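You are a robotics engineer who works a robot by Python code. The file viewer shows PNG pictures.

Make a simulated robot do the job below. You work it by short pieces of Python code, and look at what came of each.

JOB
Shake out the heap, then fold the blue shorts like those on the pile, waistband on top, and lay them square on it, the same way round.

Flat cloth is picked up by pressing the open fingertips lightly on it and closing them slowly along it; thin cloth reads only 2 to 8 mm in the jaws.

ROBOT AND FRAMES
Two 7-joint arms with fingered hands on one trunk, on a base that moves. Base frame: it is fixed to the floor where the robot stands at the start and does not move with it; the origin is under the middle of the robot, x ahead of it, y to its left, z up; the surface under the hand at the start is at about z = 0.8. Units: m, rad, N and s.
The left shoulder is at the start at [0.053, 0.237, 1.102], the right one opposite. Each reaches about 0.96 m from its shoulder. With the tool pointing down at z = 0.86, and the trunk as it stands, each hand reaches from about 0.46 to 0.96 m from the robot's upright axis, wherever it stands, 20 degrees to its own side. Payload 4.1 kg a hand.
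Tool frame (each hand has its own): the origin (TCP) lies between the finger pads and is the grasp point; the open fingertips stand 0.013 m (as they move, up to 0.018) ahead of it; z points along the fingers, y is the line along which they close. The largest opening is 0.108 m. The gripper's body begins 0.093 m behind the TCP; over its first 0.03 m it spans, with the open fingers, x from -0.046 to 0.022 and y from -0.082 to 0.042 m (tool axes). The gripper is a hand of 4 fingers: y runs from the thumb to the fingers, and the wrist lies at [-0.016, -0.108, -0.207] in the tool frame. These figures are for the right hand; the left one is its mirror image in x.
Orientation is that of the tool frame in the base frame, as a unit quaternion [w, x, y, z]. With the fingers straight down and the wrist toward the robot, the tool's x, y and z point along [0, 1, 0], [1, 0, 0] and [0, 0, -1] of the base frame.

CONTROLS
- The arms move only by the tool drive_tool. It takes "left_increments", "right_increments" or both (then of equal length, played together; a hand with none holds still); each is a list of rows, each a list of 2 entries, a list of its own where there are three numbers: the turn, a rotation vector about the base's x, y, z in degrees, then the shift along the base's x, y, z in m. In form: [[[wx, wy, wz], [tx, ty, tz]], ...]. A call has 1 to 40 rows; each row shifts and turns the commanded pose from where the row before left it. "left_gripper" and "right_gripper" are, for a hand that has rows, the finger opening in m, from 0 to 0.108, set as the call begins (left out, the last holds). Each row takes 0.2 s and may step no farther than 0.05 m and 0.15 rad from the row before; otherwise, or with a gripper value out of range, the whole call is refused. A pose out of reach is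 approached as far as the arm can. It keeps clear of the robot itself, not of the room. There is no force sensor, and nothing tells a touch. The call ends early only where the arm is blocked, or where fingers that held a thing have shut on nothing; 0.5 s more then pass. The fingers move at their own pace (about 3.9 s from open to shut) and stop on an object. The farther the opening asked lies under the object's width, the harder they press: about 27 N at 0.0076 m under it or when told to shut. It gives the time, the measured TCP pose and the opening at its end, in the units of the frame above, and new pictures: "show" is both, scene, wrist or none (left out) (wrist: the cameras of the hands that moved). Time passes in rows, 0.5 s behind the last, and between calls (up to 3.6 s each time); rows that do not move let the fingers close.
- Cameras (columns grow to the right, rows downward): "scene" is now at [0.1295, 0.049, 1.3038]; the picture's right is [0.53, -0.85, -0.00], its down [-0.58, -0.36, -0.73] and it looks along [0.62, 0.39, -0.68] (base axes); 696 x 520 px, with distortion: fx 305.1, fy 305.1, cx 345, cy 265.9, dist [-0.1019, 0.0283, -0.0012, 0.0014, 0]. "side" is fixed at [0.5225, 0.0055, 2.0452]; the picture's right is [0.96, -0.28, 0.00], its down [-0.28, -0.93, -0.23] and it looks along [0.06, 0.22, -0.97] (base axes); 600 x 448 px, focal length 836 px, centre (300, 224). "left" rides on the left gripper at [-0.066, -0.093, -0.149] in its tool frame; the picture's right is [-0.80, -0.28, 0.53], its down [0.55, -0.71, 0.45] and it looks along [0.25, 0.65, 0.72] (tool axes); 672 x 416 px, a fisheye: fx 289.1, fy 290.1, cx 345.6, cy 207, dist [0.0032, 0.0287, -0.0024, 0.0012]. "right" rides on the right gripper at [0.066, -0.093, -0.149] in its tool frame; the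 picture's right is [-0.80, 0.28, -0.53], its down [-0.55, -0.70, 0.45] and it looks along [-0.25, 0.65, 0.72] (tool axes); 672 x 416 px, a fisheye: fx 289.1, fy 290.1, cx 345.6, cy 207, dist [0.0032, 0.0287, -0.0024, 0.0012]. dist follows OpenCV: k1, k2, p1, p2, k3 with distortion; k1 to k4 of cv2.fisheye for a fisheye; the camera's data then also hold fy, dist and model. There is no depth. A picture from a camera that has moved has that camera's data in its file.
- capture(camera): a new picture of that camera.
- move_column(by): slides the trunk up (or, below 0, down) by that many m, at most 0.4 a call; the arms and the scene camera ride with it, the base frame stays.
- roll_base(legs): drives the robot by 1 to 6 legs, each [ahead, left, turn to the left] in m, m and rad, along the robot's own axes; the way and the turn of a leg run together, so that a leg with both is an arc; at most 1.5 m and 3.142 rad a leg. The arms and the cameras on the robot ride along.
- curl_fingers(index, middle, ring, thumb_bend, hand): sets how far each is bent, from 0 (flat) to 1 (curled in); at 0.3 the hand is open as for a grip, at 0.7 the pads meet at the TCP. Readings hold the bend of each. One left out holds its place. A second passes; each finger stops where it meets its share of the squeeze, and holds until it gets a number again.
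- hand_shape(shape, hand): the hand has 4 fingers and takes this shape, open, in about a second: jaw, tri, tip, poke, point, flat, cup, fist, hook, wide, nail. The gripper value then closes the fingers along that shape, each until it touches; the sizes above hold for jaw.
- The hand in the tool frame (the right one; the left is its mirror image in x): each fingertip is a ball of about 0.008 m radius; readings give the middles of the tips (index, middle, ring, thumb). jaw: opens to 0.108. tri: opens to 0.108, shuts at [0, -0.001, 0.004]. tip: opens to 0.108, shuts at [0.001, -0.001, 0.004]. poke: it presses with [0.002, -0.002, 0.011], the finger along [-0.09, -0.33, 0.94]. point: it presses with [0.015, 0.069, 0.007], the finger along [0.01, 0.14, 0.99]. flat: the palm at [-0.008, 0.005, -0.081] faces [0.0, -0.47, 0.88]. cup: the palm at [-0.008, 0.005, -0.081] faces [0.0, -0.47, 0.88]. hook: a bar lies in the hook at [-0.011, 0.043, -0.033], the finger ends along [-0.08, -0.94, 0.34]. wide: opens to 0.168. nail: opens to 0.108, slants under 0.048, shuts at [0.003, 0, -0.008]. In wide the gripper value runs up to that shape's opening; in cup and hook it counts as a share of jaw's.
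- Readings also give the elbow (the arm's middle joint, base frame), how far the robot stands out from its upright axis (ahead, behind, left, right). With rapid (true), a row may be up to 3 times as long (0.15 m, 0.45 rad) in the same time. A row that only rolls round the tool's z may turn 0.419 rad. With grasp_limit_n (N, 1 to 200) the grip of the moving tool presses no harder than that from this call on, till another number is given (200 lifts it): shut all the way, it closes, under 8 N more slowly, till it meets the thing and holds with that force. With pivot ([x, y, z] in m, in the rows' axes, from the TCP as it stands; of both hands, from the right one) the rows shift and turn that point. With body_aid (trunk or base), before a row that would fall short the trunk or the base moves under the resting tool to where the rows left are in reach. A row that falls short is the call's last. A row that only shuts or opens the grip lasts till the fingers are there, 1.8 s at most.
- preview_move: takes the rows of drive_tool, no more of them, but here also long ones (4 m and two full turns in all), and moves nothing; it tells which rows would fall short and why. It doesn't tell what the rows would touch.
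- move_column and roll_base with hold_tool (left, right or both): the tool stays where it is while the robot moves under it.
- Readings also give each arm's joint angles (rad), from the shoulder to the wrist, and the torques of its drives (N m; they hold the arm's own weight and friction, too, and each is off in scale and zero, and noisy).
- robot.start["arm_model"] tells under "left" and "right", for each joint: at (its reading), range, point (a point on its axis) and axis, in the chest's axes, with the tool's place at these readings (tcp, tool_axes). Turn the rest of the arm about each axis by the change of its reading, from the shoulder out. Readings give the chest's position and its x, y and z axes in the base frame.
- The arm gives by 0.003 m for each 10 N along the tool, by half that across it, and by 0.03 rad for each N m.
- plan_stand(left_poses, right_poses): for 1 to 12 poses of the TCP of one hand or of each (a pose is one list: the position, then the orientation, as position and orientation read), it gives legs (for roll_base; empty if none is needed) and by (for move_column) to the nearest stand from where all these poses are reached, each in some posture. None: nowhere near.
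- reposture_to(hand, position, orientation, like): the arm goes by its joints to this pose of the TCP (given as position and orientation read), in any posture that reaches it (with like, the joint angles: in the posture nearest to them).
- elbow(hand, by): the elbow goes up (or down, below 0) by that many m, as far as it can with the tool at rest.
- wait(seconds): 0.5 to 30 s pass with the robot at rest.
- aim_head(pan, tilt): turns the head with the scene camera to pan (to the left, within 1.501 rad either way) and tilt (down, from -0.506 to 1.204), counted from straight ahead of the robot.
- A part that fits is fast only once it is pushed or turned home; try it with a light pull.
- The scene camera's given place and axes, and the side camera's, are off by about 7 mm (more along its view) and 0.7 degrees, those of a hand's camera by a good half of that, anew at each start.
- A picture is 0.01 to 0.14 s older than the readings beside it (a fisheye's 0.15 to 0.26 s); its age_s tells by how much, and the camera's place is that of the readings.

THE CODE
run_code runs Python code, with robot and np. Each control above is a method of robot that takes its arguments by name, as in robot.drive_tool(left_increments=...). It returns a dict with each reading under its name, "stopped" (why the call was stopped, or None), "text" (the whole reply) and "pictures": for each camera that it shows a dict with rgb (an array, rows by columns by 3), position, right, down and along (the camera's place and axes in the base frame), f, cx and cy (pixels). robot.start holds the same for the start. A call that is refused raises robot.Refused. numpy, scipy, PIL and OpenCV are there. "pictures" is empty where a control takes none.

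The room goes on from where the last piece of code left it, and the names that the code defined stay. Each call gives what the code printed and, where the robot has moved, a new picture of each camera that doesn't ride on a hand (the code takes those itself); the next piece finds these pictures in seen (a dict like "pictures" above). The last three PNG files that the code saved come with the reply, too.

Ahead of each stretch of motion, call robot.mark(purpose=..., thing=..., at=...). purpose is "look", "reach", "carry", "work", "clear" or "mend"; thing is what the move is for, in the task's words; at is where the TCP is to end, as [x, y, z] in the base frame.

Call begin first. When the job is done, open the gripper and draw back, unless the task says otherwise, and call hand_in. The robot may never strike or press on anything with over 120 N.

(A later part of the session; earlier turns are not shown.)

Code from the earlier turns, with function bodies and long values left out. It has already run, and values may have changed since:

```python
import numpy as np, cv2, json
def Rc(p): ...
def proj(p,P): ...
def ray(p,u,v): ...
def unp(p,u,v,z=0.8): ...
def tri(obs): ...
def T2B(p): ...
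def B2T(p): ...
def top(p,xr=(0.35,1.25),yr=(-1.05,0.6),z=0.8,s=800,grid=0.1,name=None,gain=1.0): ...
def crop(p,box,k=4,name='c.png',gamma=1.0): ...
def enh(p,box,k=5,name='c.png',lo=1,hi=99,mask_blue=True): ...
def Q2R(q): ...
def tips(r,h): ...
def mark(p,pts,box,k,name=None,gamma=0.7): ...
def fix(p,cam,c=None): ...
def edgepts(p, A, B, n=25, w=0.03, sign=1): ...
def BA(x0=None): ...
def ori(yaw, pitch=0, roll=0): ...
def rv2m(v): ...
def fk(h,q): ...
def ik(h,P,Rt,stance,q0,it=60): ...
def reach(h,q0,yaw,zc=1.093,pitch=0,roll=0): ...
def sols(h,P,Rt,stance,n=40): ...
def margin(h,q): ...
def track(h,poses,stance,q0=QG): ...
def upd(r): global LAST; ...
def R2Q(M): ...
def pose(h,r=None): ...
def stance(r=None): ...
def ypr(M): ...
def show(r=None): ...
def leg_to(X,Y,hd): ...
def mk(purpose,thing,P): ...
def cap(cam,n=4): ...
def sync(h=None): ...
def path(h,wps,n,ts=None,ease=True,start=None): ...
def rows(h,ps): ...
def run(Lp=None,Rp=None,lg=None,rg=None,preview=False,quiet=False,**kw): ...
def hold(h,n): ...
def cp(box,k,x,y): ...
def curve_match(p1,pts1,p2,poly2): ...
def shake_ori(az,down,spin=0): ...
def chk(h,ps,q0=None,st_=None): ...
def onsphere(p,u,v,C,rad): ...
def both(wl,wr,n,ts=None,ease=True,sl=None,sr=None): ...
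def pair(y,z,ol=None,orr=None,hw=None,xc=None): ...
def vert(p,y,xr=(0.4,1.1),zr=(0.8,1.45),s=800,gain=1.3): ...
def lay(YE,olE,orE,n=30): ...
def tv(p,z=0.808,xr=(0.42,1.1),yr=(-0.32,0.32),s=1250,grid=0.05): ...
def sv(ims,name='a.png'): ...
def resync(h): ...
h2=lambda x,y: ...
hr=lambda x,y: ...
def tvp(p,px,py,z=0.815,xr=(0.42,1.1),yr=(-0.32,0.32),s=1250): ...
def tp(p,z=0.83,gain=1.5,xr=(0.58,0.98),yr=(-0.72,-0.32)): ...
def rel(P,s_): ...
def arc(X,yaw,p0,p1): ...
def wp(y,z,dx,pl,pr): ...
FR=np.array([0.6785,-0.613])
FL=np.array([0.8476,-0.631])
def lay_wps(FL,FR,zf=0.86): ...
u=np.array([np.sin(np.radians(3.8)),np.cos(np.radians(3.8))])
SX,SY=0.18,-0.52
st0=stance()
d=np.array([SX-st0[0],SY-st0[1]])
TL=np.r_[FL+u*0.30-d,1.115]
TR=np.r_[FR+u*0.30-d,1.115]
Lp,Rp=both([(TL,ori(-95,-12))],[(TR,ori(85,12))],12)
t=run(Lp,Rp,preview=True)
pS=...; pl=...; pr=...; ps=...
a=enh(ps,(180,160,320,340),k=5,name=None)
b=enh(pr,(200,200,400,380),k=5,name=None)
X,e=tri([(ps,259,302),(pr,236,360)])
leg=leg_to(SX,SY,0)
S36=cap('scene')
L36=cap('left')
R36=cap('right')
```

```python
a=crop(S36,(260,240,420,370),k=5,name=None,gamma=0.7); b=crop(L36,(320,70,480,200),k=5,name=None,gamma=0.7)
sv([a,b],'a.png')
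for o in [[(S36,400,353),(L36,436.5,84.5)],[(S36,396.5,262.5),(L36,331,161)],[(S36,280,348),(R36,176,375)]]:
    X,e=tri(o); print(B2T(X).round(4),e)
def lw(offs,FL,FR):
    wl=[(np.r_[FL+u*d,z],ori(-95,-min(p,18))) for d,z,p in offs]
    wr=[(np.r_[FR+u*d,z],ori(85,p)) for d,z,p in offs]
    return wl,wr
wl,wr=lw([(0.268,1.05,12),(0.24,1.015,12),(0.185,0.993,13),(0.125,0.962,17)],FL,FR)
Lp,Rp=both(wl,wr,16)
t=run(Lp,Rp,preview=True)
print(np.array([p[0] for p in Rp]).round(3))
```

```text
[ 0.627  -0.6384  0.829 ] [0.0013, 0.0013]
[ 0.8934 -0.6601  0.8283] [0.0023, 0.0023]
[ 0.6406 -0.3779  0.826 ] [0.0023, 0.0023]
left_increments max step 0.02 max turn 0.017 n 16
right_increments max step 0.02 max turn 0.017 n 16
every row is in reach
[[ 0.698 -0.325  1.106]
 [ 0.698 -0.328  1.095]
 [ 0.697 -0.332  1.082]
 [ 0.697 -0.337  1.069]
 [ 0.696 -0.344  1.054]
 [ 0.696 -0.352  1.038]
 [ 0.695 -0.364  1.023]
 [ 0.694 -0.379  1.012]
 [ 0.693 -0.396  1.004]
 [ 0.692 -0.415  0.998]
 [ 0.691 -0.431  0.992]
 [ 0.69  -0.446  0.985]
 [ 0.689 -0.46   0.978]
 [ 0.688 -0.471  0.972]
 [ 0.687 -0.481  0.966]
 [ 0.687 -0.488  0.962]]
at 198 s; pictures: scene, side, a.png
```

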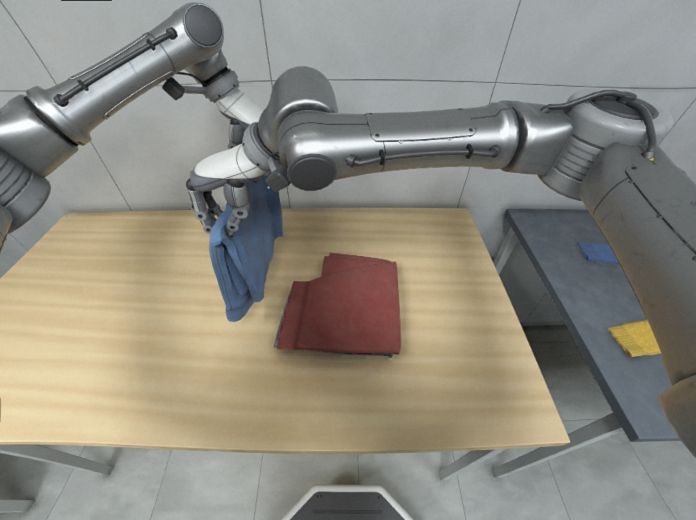

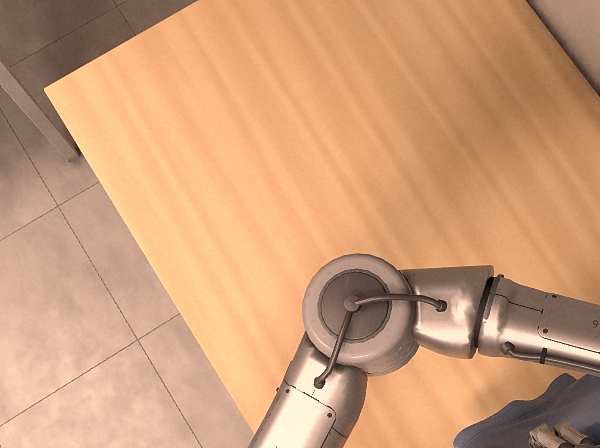

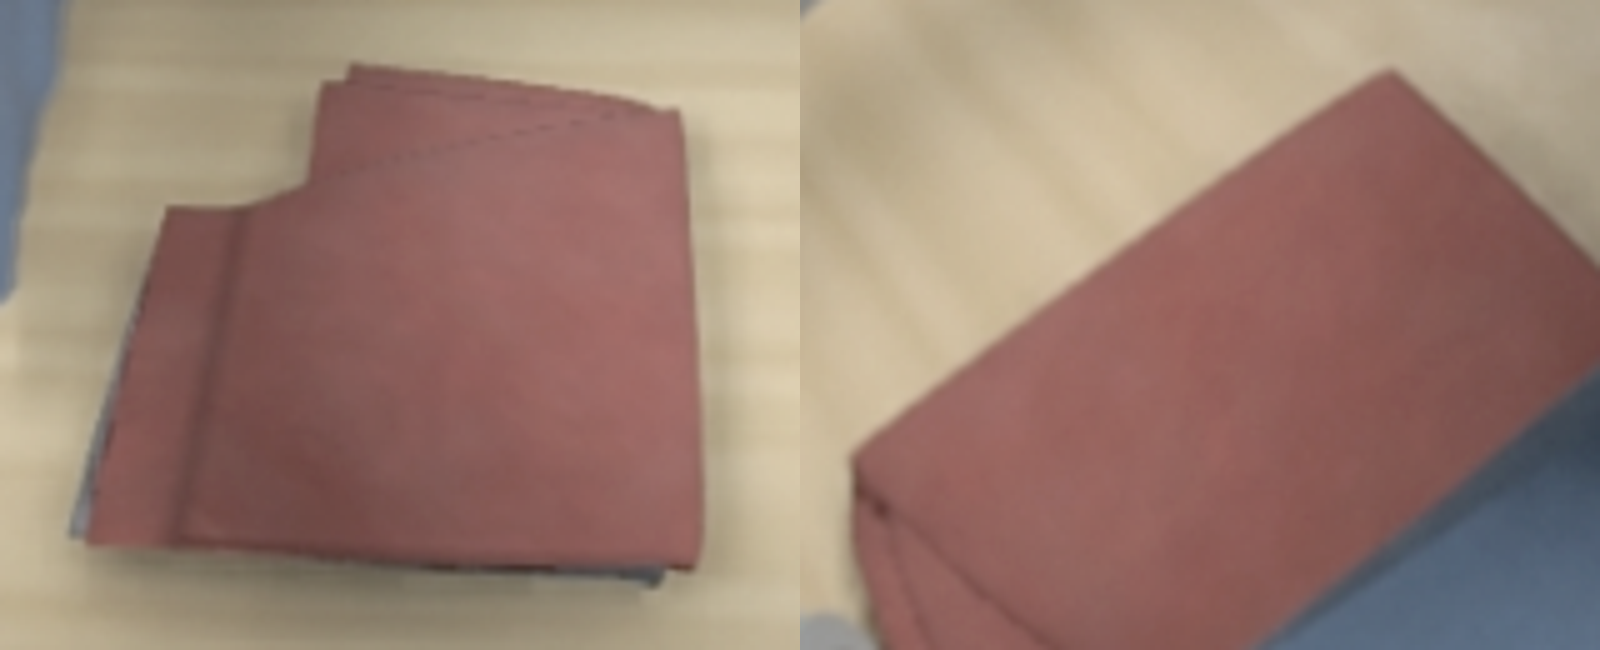

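```python
run(Lp,Rp)
S37=cap('scene'); L37=cap('left'); R37=cap('right')
sv([S37['rgb']],'a.png'); sv([L37['rgb'],R37['rgb']],'b.png')
sv([enh(S37,(230,220,400,380),k=5,name=None),enh(R37,(150,230,350,390),k=5,name=None)],'c.png')
```

```text
left err mm [-0.5 -1.9  0.2]
right err mm [ 0.7 -1.1  0.3]
t 202.6 stance [ 0.179 -0.531 -0.53   1.23 ]
left [ 0.8554 -0.5082  0.9622] [-95.1 -16.8   0.2] w 0.0 q [ 1.32  0.55 -1.12  1.46  1.57 -1.34 -0.54] bend [0.7, 0.71, 0.71, 0.65]
right [ 0.6874 -0.4893  0.9623] [84.9 16.8  0.3] w 0.0036 q [ 1.19  0.88 -1.4   2.19  1.18 -0.48  0.14] bend [0.67, 0.68, 0.69, 0.67]
at 203 s; pictures: scene, side, a.png, b.png, c.png
```

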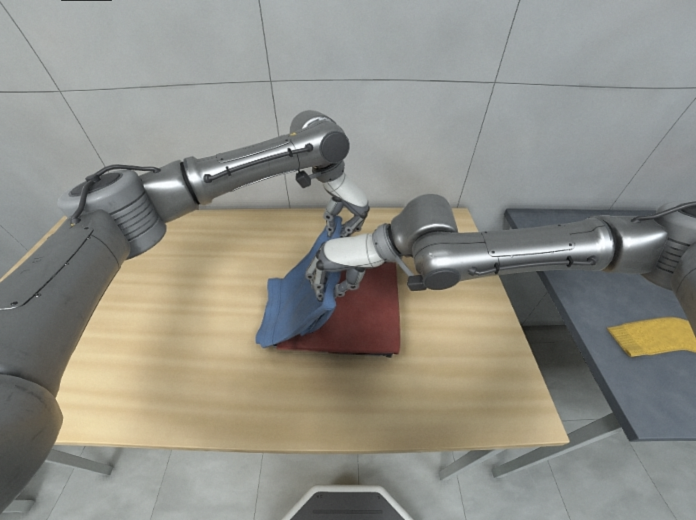

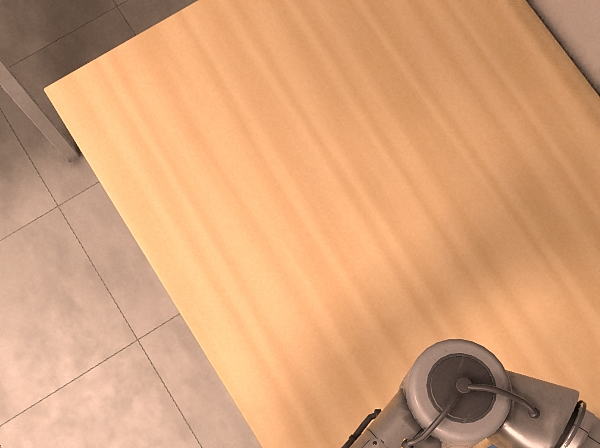

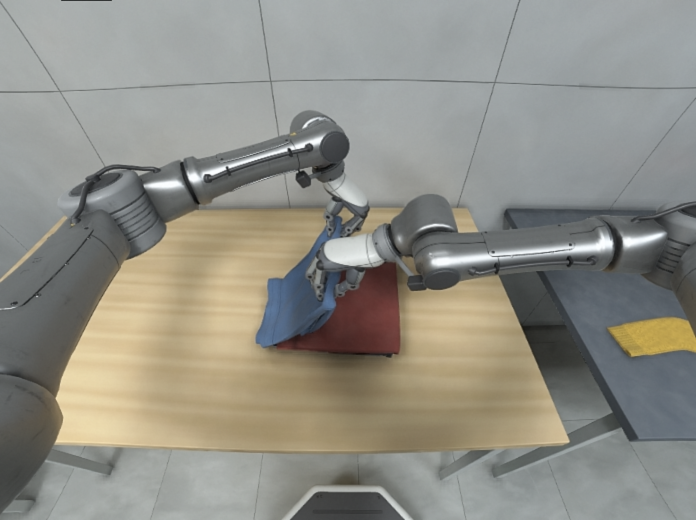

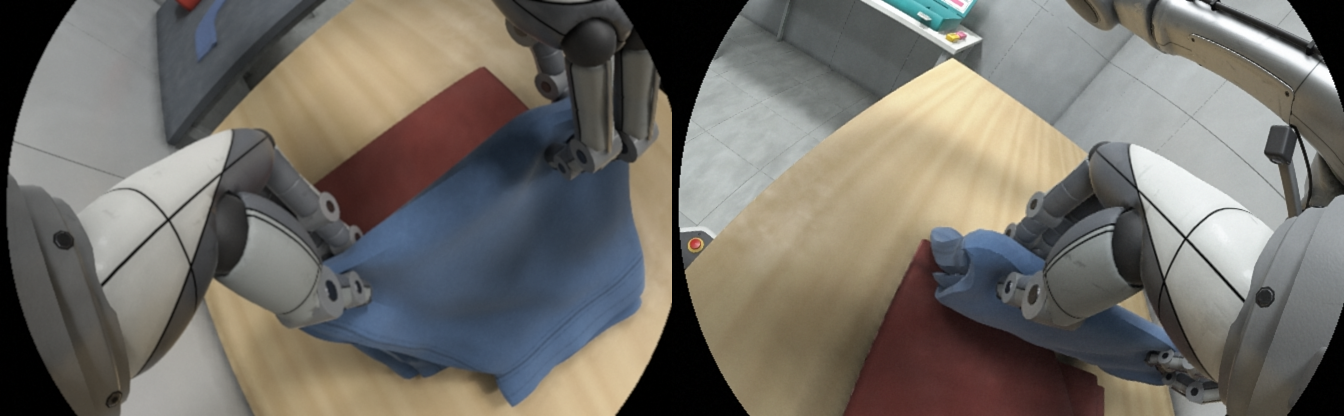

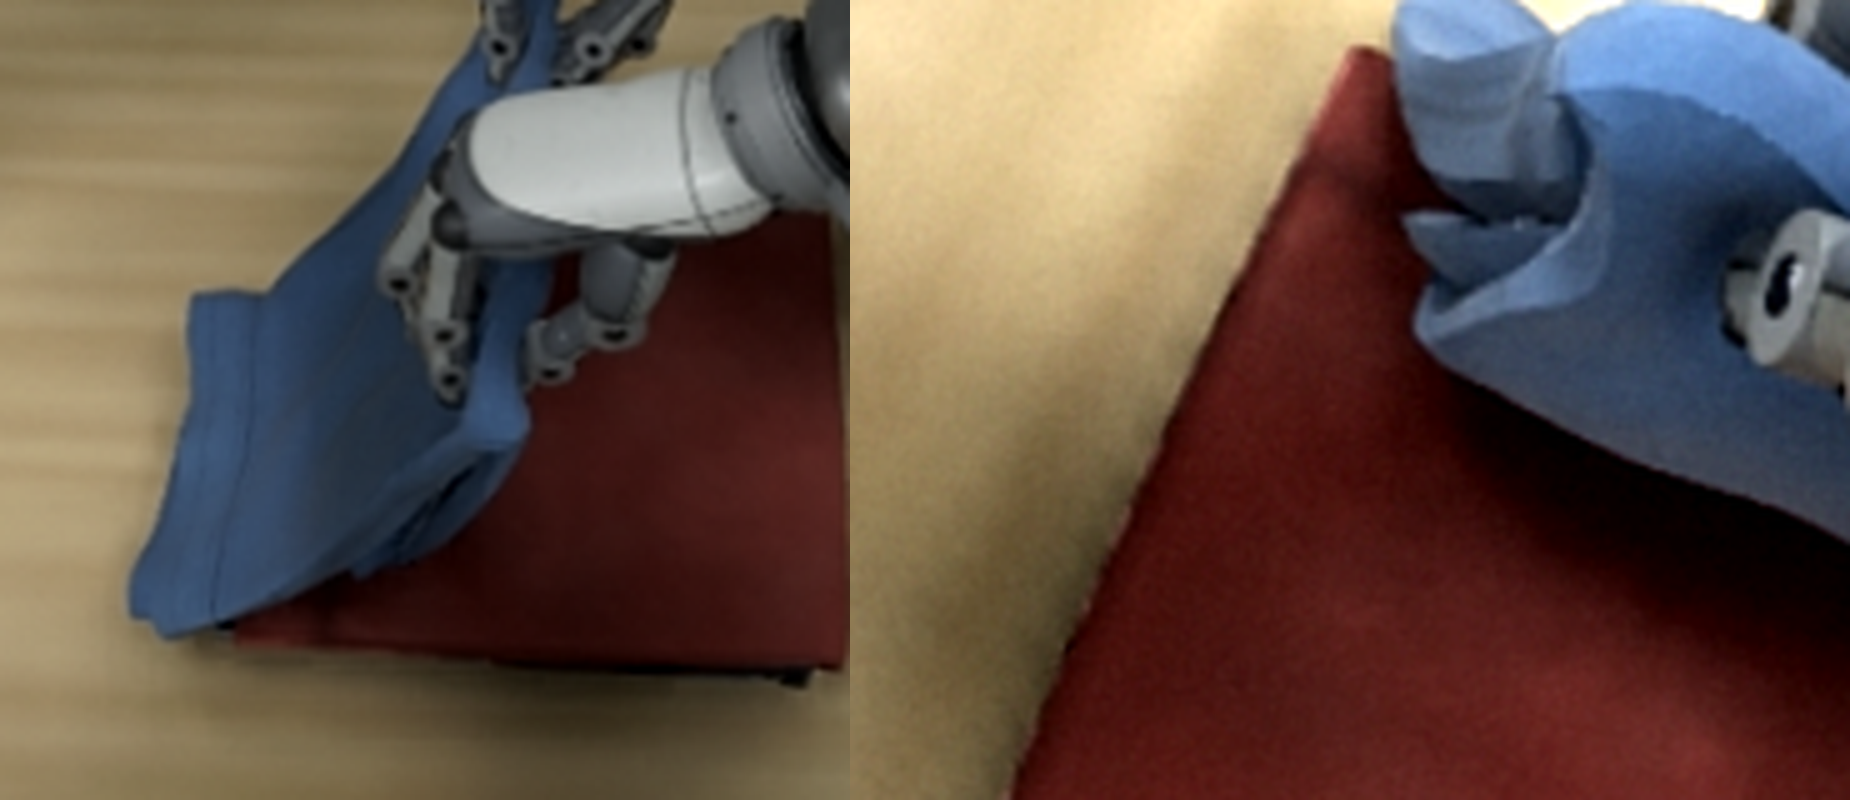

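```python
for uv in [(264,347),(256,342),(268,279)]: print(B2T(unp(S37,*uv,z=0.815)).round(3))
wl,wr=lw([(0.07,0.918,21),(0.028,0.878,24),(0.004,0.863,24)],FL,FR)
Lp,Rp=both(wl,wr,13)
t=run(Lp,Rp,preview=True)
if 'every row is in reach' in t:
    run(Lp,Rp)
    S38=cap('scene'); L38=cap('left'); R38=cap('right')
    sv([S38['rgb']],'a.png'); sv([L38['rgb'],R38['rgb']],'b.png')
    sv([tp(S38,z=0.842),tp(L38,z=0.842),tp(R38,z=0.835)],'c.png')
```

```text
[ 0.649 -0.342  0.815]
[ 0.661 -0.322  0.815]
[ 0.849 -0.318  0.815]
left_increments max step 0.016 max turn 0.004 n 13
right_increments max step 0.016 max turn 0.015 n 13
every row is in reach
left err mm [-0.5 -1.5  0.1]
right err mm [ 0.1 -1.3  0.4]
t 206.6 stance [ 0.179 -0.531 -0.53   1.23 ]
left [ 0.8474 -0.6285  0.8631] [-95.  -17.9  -0.1] w 0.0 q [ 1.3   0.21 -1.23  1.12  1.46 -1.21 -0.56] bend [0.7, 0.71, 0.71, 0.65]
right [ 0.6789 -0.6103  0.8634] [85.  24.2  0.2] w 0.0036 q [ 0.93  1.09 -1.34  2.1   1.89 -0.33 -0.81] bend [0.66, 0.68, 0.69, 0.67]
at 207 s; pictures: scene, side, a.png, b.png, c.png
```

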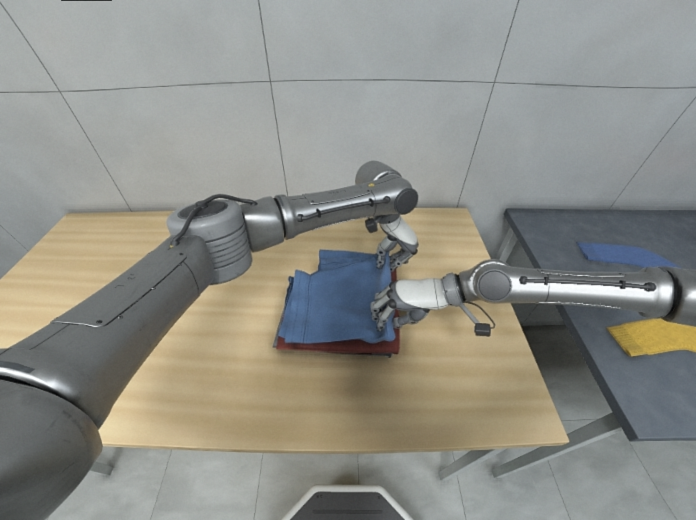

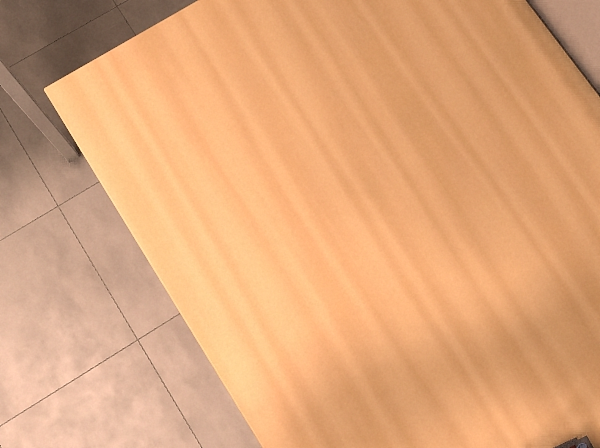

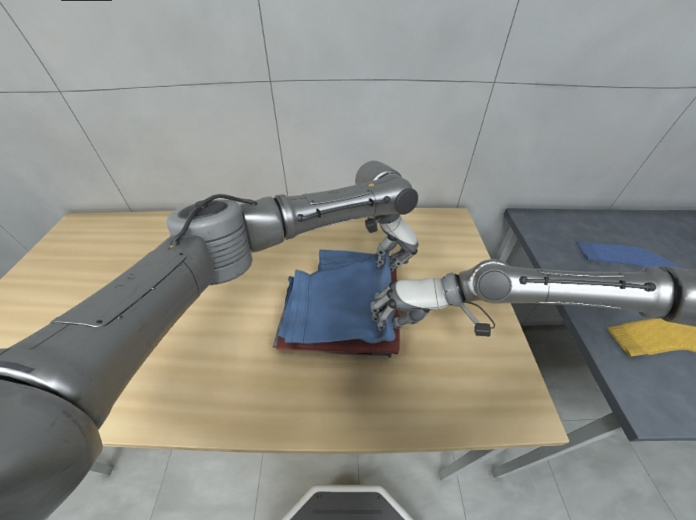

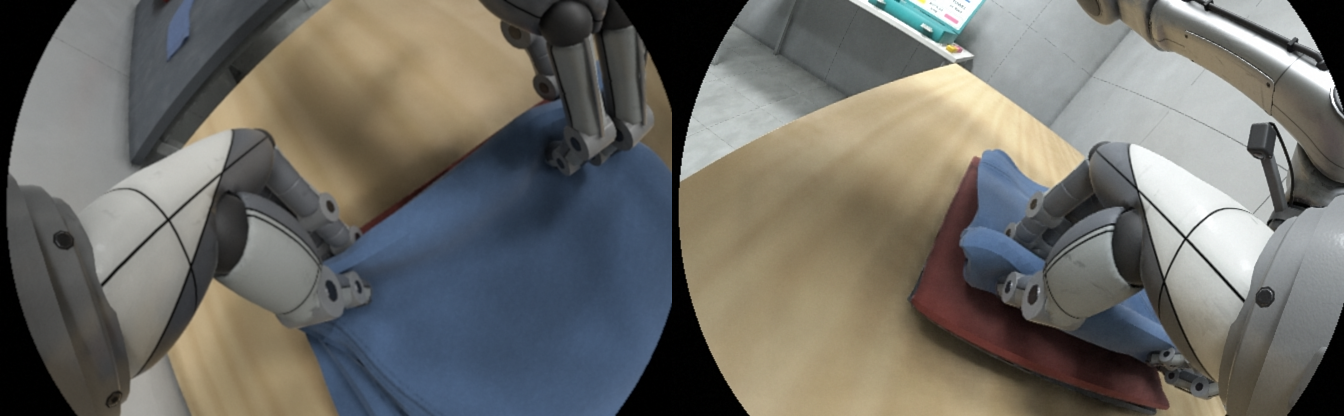

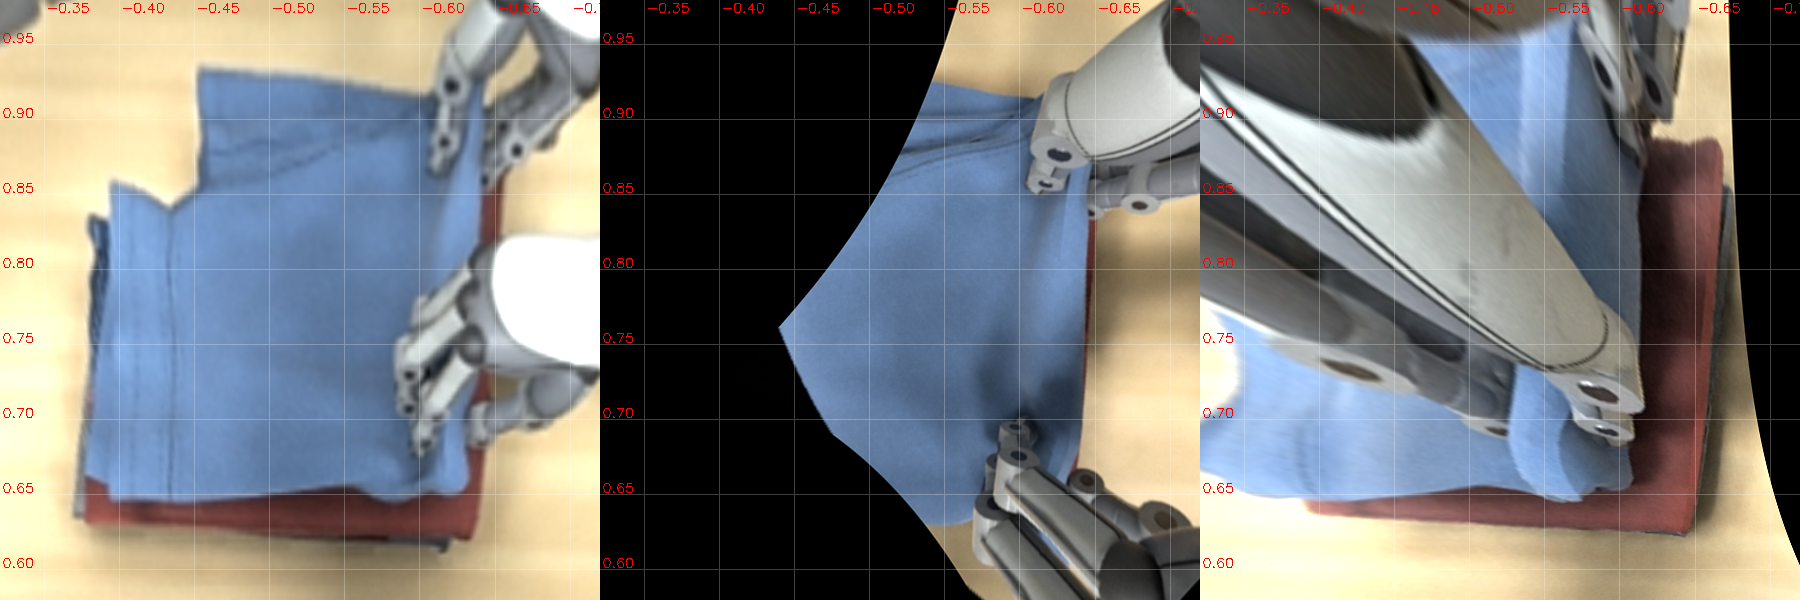

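```python
FL2=FL+np.array([-0.014,-0.001]); FR2=FR+np.array([-0.014,0.0])
wl,wr=lw([(0.0,0.861,24)],FL2,FR2)
Lp,Rp=both(wl,wr,4)
mk('carry','blue shorts',np.r_[FR2,0.861])
run(Lp,Rp)
S39=cap('scene'); L39=cap('left'); R39=cap('right')
sv([L39['rgb'],R39['rgb']],'b.png')
sv([tp(S39,z=0.842),tp(R39,z=0.835)],'c.png')
```

```text
left err mm [-0.1 -1.7  0.3]
right err mm [ 0.5 -1.1  1. ]
t 207.9 stance [ 0.179 -0.531 -0.53   1.23 ]
left [ 0.8335 -0.6337  0.8613] [-95.1 -17.9  -0.1] w 0.0 q [ 1.29  0.22 -1.24  1.19  1.44 -1.2  -0.5 ] bend [0.7, 0.71, 0.71, 0.65]
right [ 0.665  -0.6141  0.862 ] [85.  24.2  0.2] w 0.0036 q [ 0.93  1.12 -1.37  2.15  1.84 -0.3  -0.78] bend [0.66, 0.68, 0.69, 0.67]
at 208 s; pictures: scene, side, b.png, c.png
```

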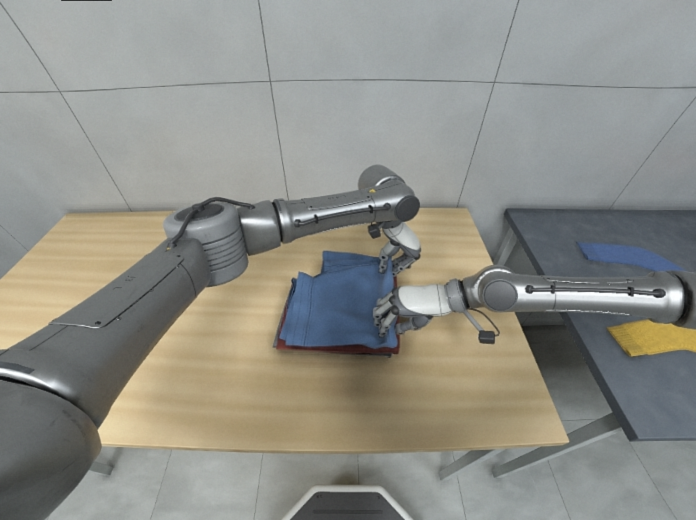

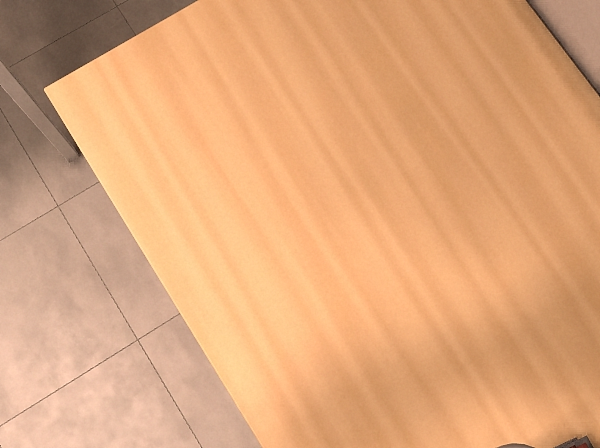

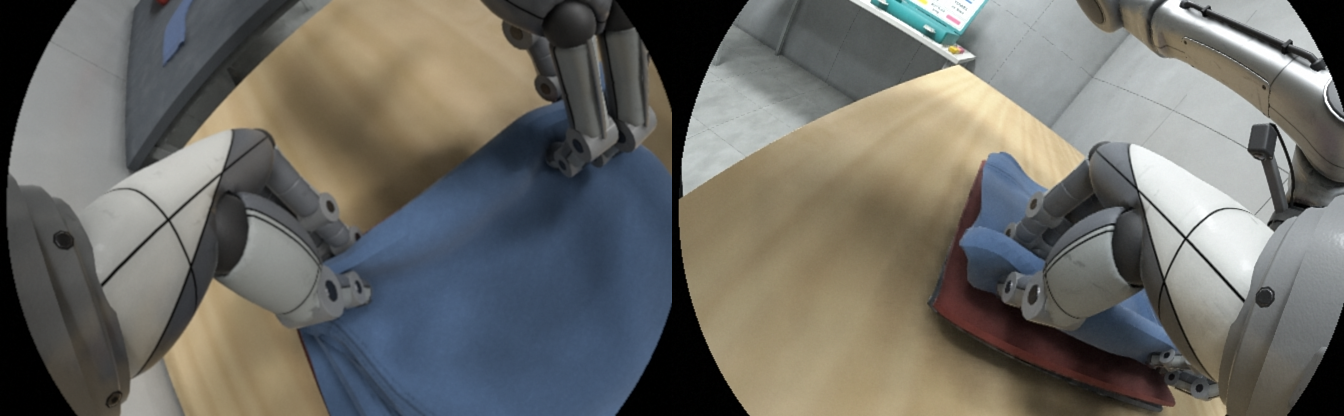

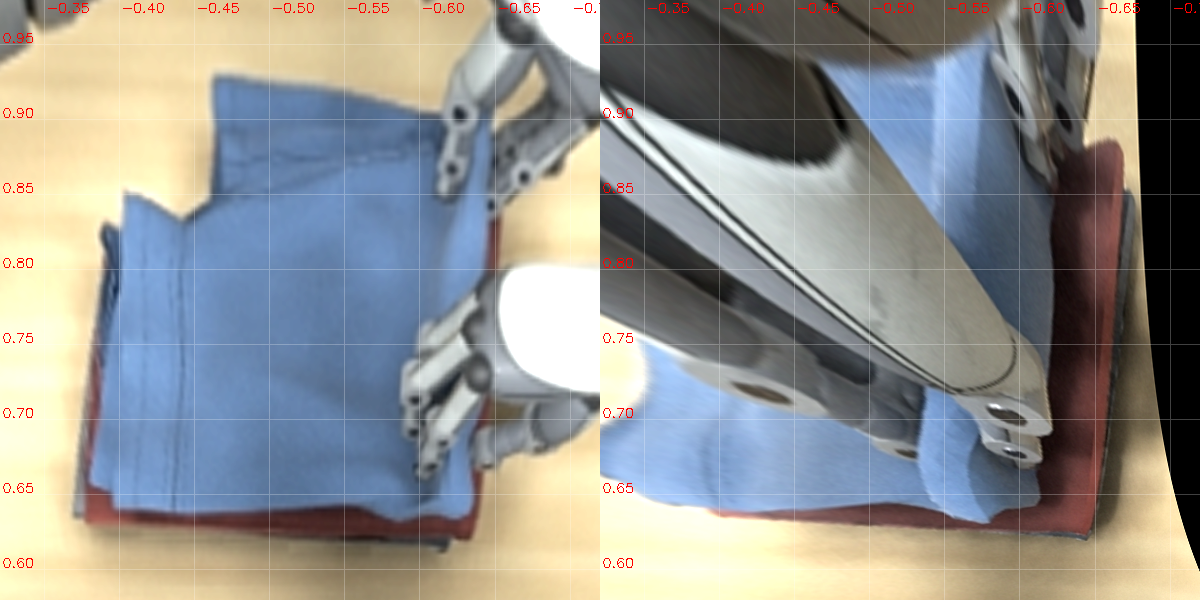

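```python
EL=np.r_[FL2+np.array([-0.01,-0.06]),0.99]; ER=np.r_[FR2+np.array([-0.005,-0.11]),0.99]
mk('clear','blue shorts',ER)
run(hold('left',4),hold('right',4),lg=0.045,rg=0.045,quiet=True)
wl=[(np.r_[FL2-u*0.022,0.884],ori(-95,-18)),(np.r_[FL2-u*0.045,0.925],ori(-95,-16)),(EL,ori(-95,-12))]
wr=[(np.r_[FR2-u*0.024,0.884],ori(85,24)),(np.r_[FR2-u*0.06,0.925],ori(85,20)),(ER,ori(85,12))]
Lp,Rp=both(wl,wr,11)
t=run(Lp,Rp,preview=True)
if 'every row is in reach' in t:
    run(Lp,Rp)
S40=cap('scene'); L40=cap('left'); R40=cap('right')
sv([S40['rgb']],'a.png'); sv([L40['rgb'],R40['rgb']],'b.png')
sv([tp(S40,z=0.84),tp(L40,z=0.84),tp(R40,z=0.84)],'c.png')
```

```text
left_increments max step 0.017 max turn 0.017 n 11
right_increments max step 0.02 max turn 0.033 n 11
every row is in reach
left err mm [-0.8 -0.8  0.7]
right err mm [0.7 0.3 1.1]
t 213.2 stance [ 0.179 -0.531 -0.53   1.23 ]
left [ 0.8228 -0.6928  0.9907] [-95.2 -11.9  -0.1] w 0.045 q [ 1.44  0.22 -1.1   1.24  1.54 -1.28 -0.41] bend [0.53, 0.53, 0.53, 0.54]
right [ 0.6602 -0.7227  0.9911] [84.7 12.2 -0.1] w 0.0462 q [ 1.09  1.46 -1.21  2.3   2.04 -0.62 -0.7 ] bend [0.53, 0.53, 0.53, 0.53]
at 213 s; pictures: scene, side, a.png, b.png, c.png
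```

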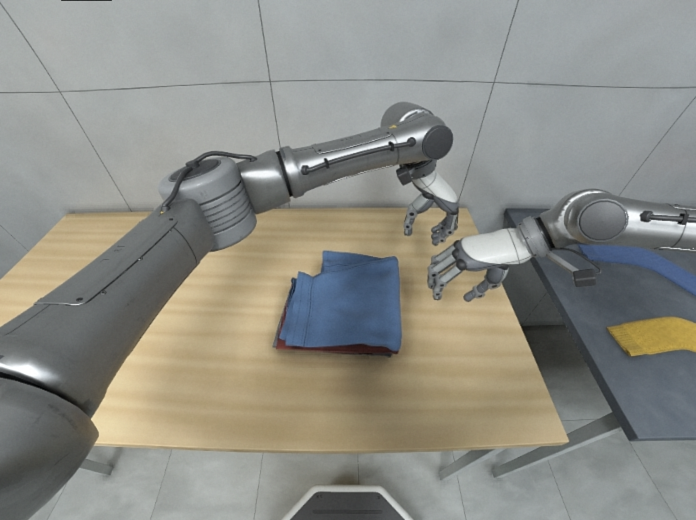

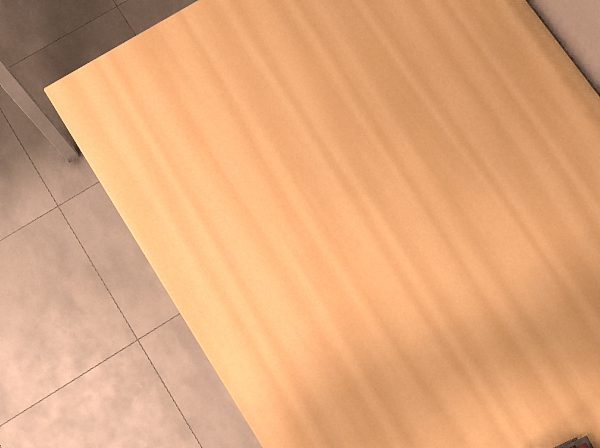

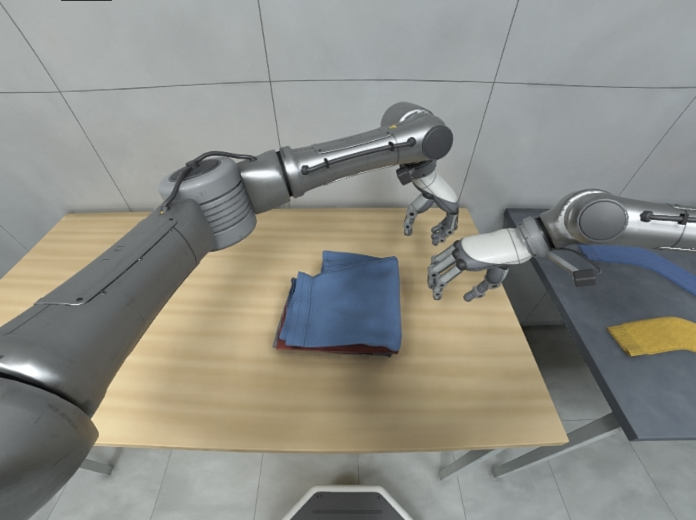

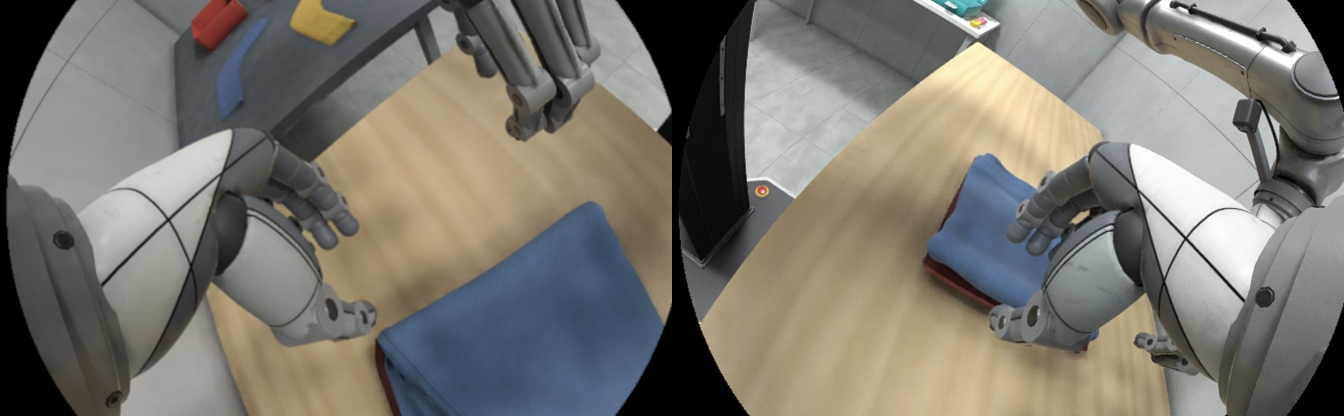

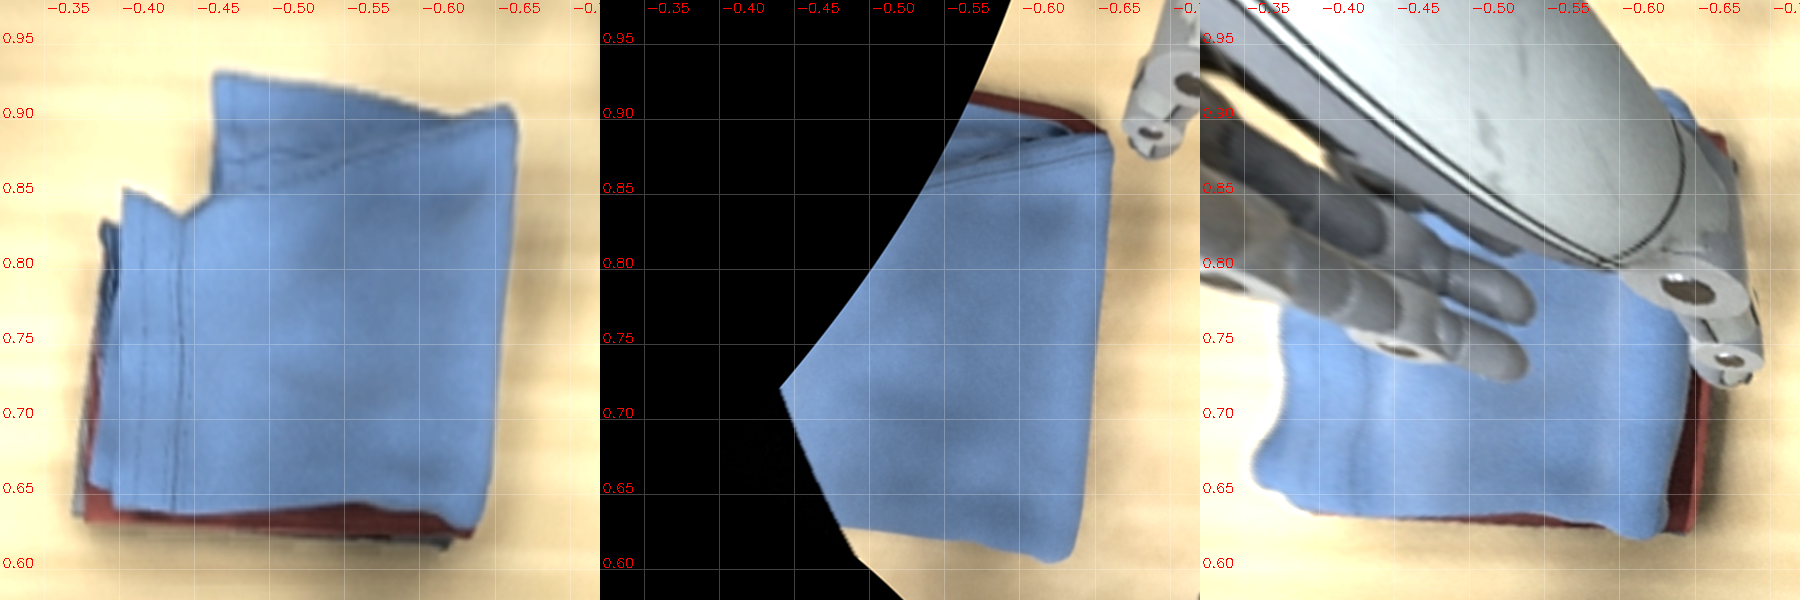

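```python
EL=np.array([0.72,-0.22,1.06]); ER=np.array([0.62,-0.82,1.06])
wl=[(np.array([0.78,-0.50,1.06]),ori(-85,-6)),(EL,ori(-65,0))]
wr=[(np.array([0.645,-0.76,1.03]),ori(75,8)),(ER,ori(55,0))]
Lp,Rp=both(wl,wr,16,ts=[0.43,1])
a=chk('left',Lp); b=chk('right',Rp)
t=run(Lp,Rp,preview=True)
if 'every row is in reach' in t:
    mk('clear','blue shorts',EL)
    run(Lp,Rp,lg=0.108,rg=0.108)
    S41=cap('scene',6); L41=cap('left',6); R41=cap('right',6)
    sv([L41['rgb'],R41['rgb']],'a.png')
    sv([enh(S41,(260,235,420,370),k=5,name=None),crop(S36,(260,235,420,370),k=5,name=None,gamma=0.8)],'b.png')
    sv([tp(S41,z=0.842),tp(L41,z=0.842),tp(S36,z=0.829)],'c.png')
```

```text
left err 0.000 margin 0.37 q_end [ 0.79  1.51 -0.64  2.14  1.87 -1.02 -0.36] elbow [0.39 0.06 1.26] wrist [ 0.69 -0.11  1.27]
right err 0.006 margin 0.03 q_end [ 0.29  1.29 -0.    2.48  1.6  -1.31  0.08] elbow [ 0.34 -1.14  1.14] wrist [ 0.57 -0.92  1.27]
left_increments max step 0.039 max turn 0.051 n 16
right_increments max step 0.01 max turn 0.053 n 16
every row is in reach
left err mm [-1.1 -1.3  0.5]
right err mm [ 0.1 -0.1 -0.3]
t 217.6 stance [ 0.179 -0.531 -0.53   1.23 ]
left [ 0.7189 -0.2213  1.0605] [-65.    0.1   0.2] w 0.108 q [ 0.8   1.51 -0.65  2.16  1.86 -1.02 -0.33] bend [0.31, 0.3, 0.3, 0.24]
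right [ 0.6201 -0.8201  1.0597] [54.8  0.1  0. ] w 0.1044 q [ 0.31  1.66 -0.21  2.52  1.66 -0.88  0.06] bend [0.31, 0.3, 0.3, 0.31]
at 218 s; pictures: scene, side, a.png, b.png, c.png
```

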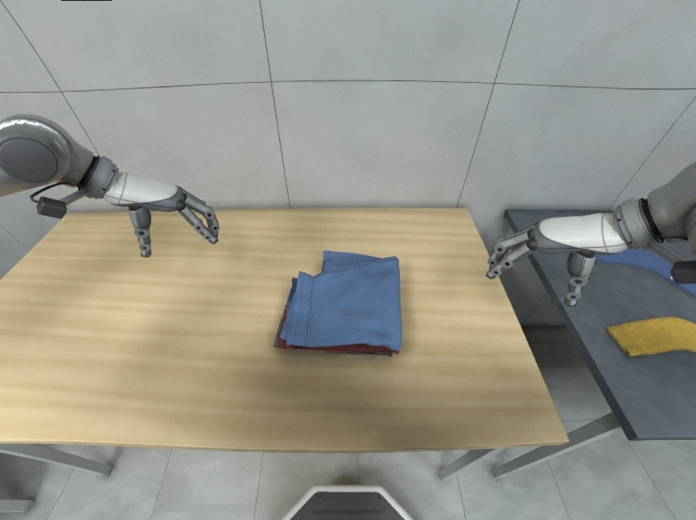

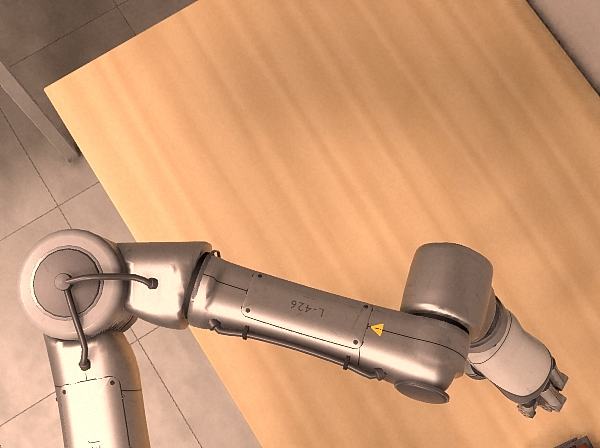

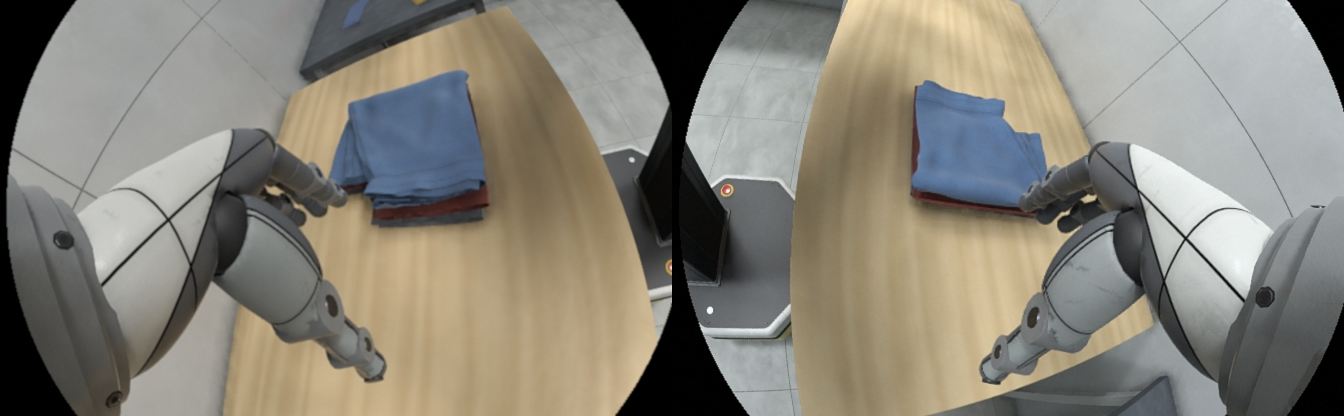

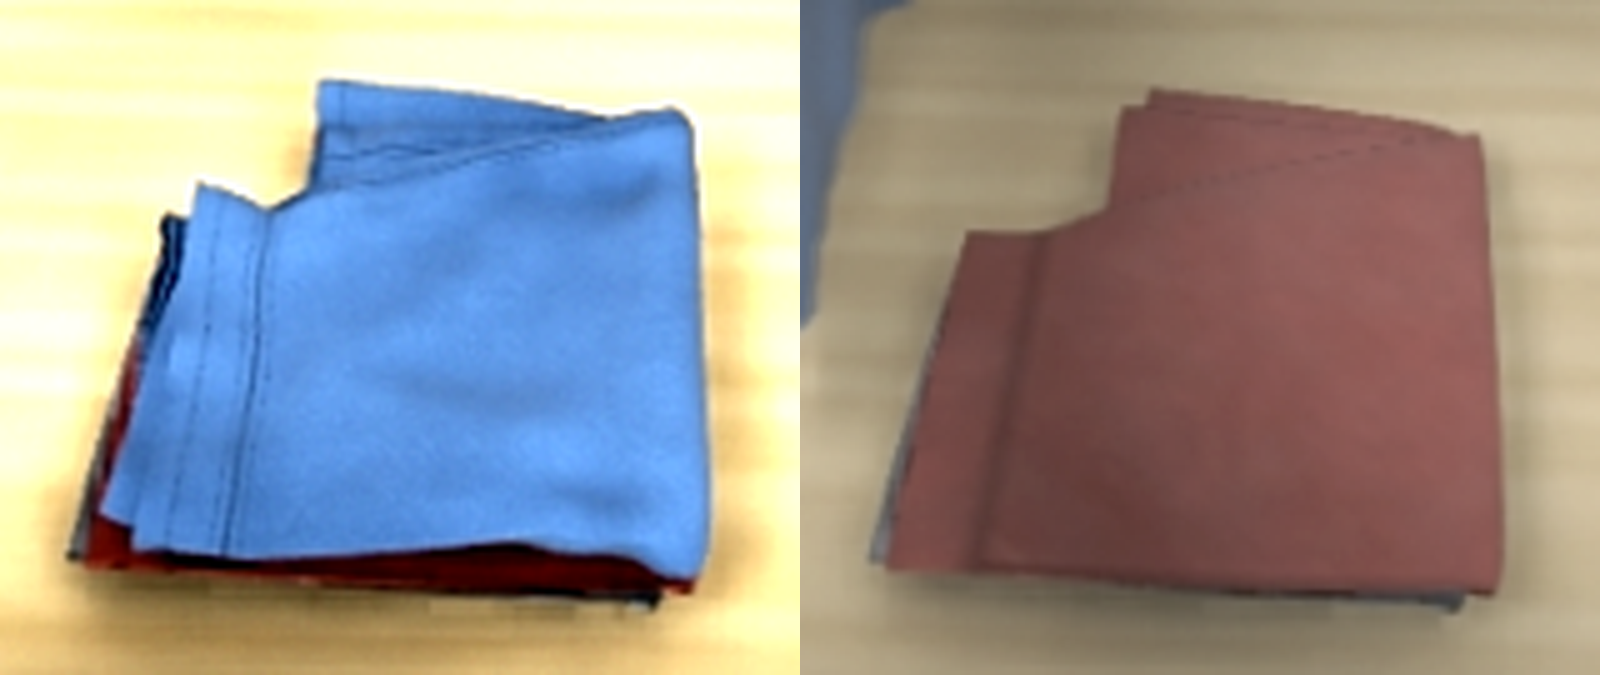

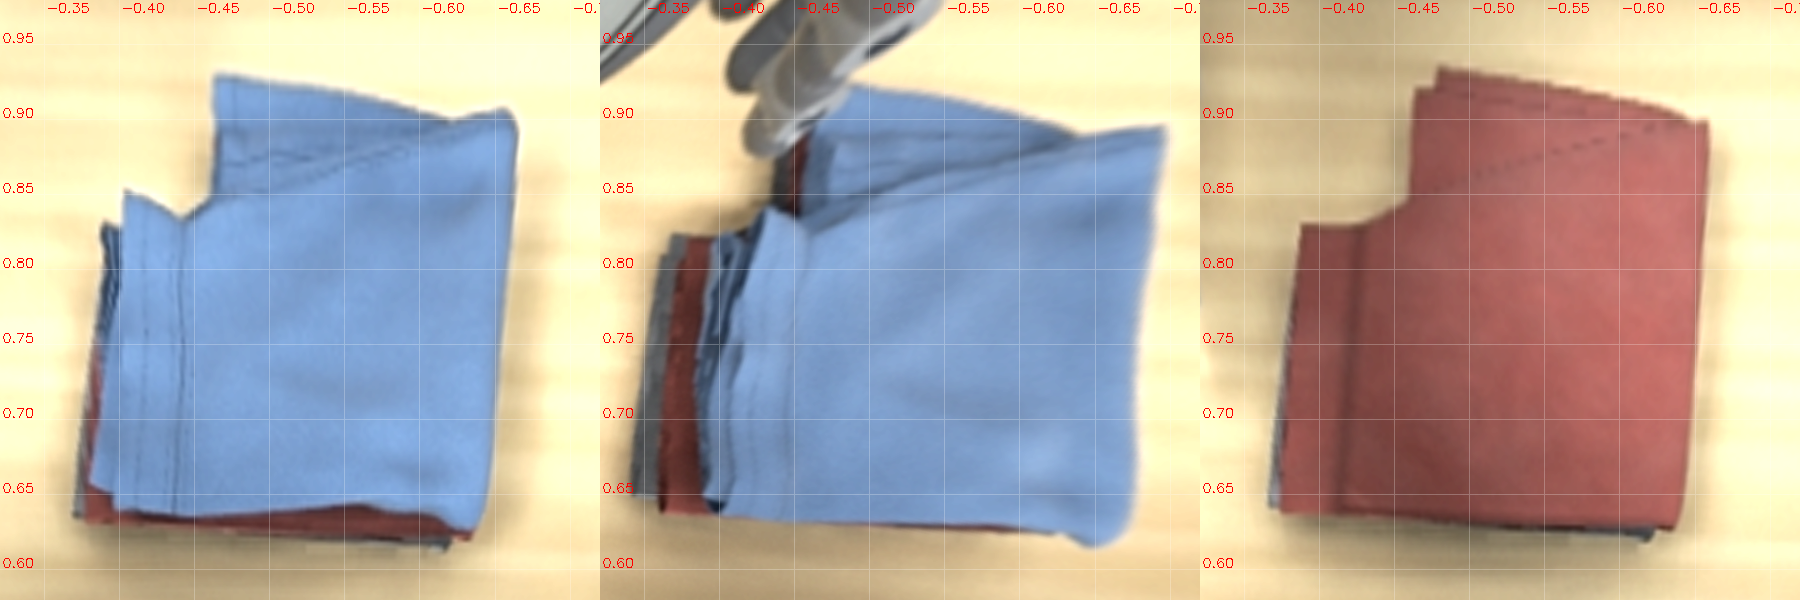

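```python
sv([enh(L41,(320,60,510,240),k=5,name=None),enh(R41,(220,60,400,240),k=5,name=None)],'a.png')
def shape(p,z,col):
    s=1500; xr=(0.55,1.0); yr=(-0.75,-0.3)
    im=top(p,xr=xr,yr=yr,z=z,s=s,grid=0).astype(float)
    m=(im[...,2]>im[...,0]*1.25) if col=='b' else (im[...,0]>im[...,1]*1.4)
    m=cv2.morphologyEx(m.astype(np.uint8),cv2.MORPH_OPEN,np.ones((5,5),np.uint8))
    r,c=np.nonzero(m); X=xr[1]-r/s; Y=yr[1]-c/s
    rect=cv2.minAreaRect(np.c_[X,Y].astype(np.float32)*1000)
    return m,(round(X.mean(),4),round(Y.mean(),4)),round(m.sum()/s/s,4),rect
mb,*b=shape(S41,0.847,'b'); mr,*r_=shape(S36,0.829,'r')
print('blue',b); print('red',r_); print('IoU',(mb&mr).sum()/(mb|mr).sum())
```

```text
blue [(np.float64(0.7658), np.float64(-0.5275)), np.float64(0.0663), ((773.11083984375, -520.3798217773438), (266.345703125, 290.5525207519531), 85.21430206298828)]
red [(np.float64(0.7664), np.float64(-0.5241)), np.float64(0.0708), ((779.0140380859375, -516.801025390625), (270.47998046875, 300.87493896484375), 85.96228790283203)]
IoU 0.909922689991823
at 218 s; pictures: a.png
```

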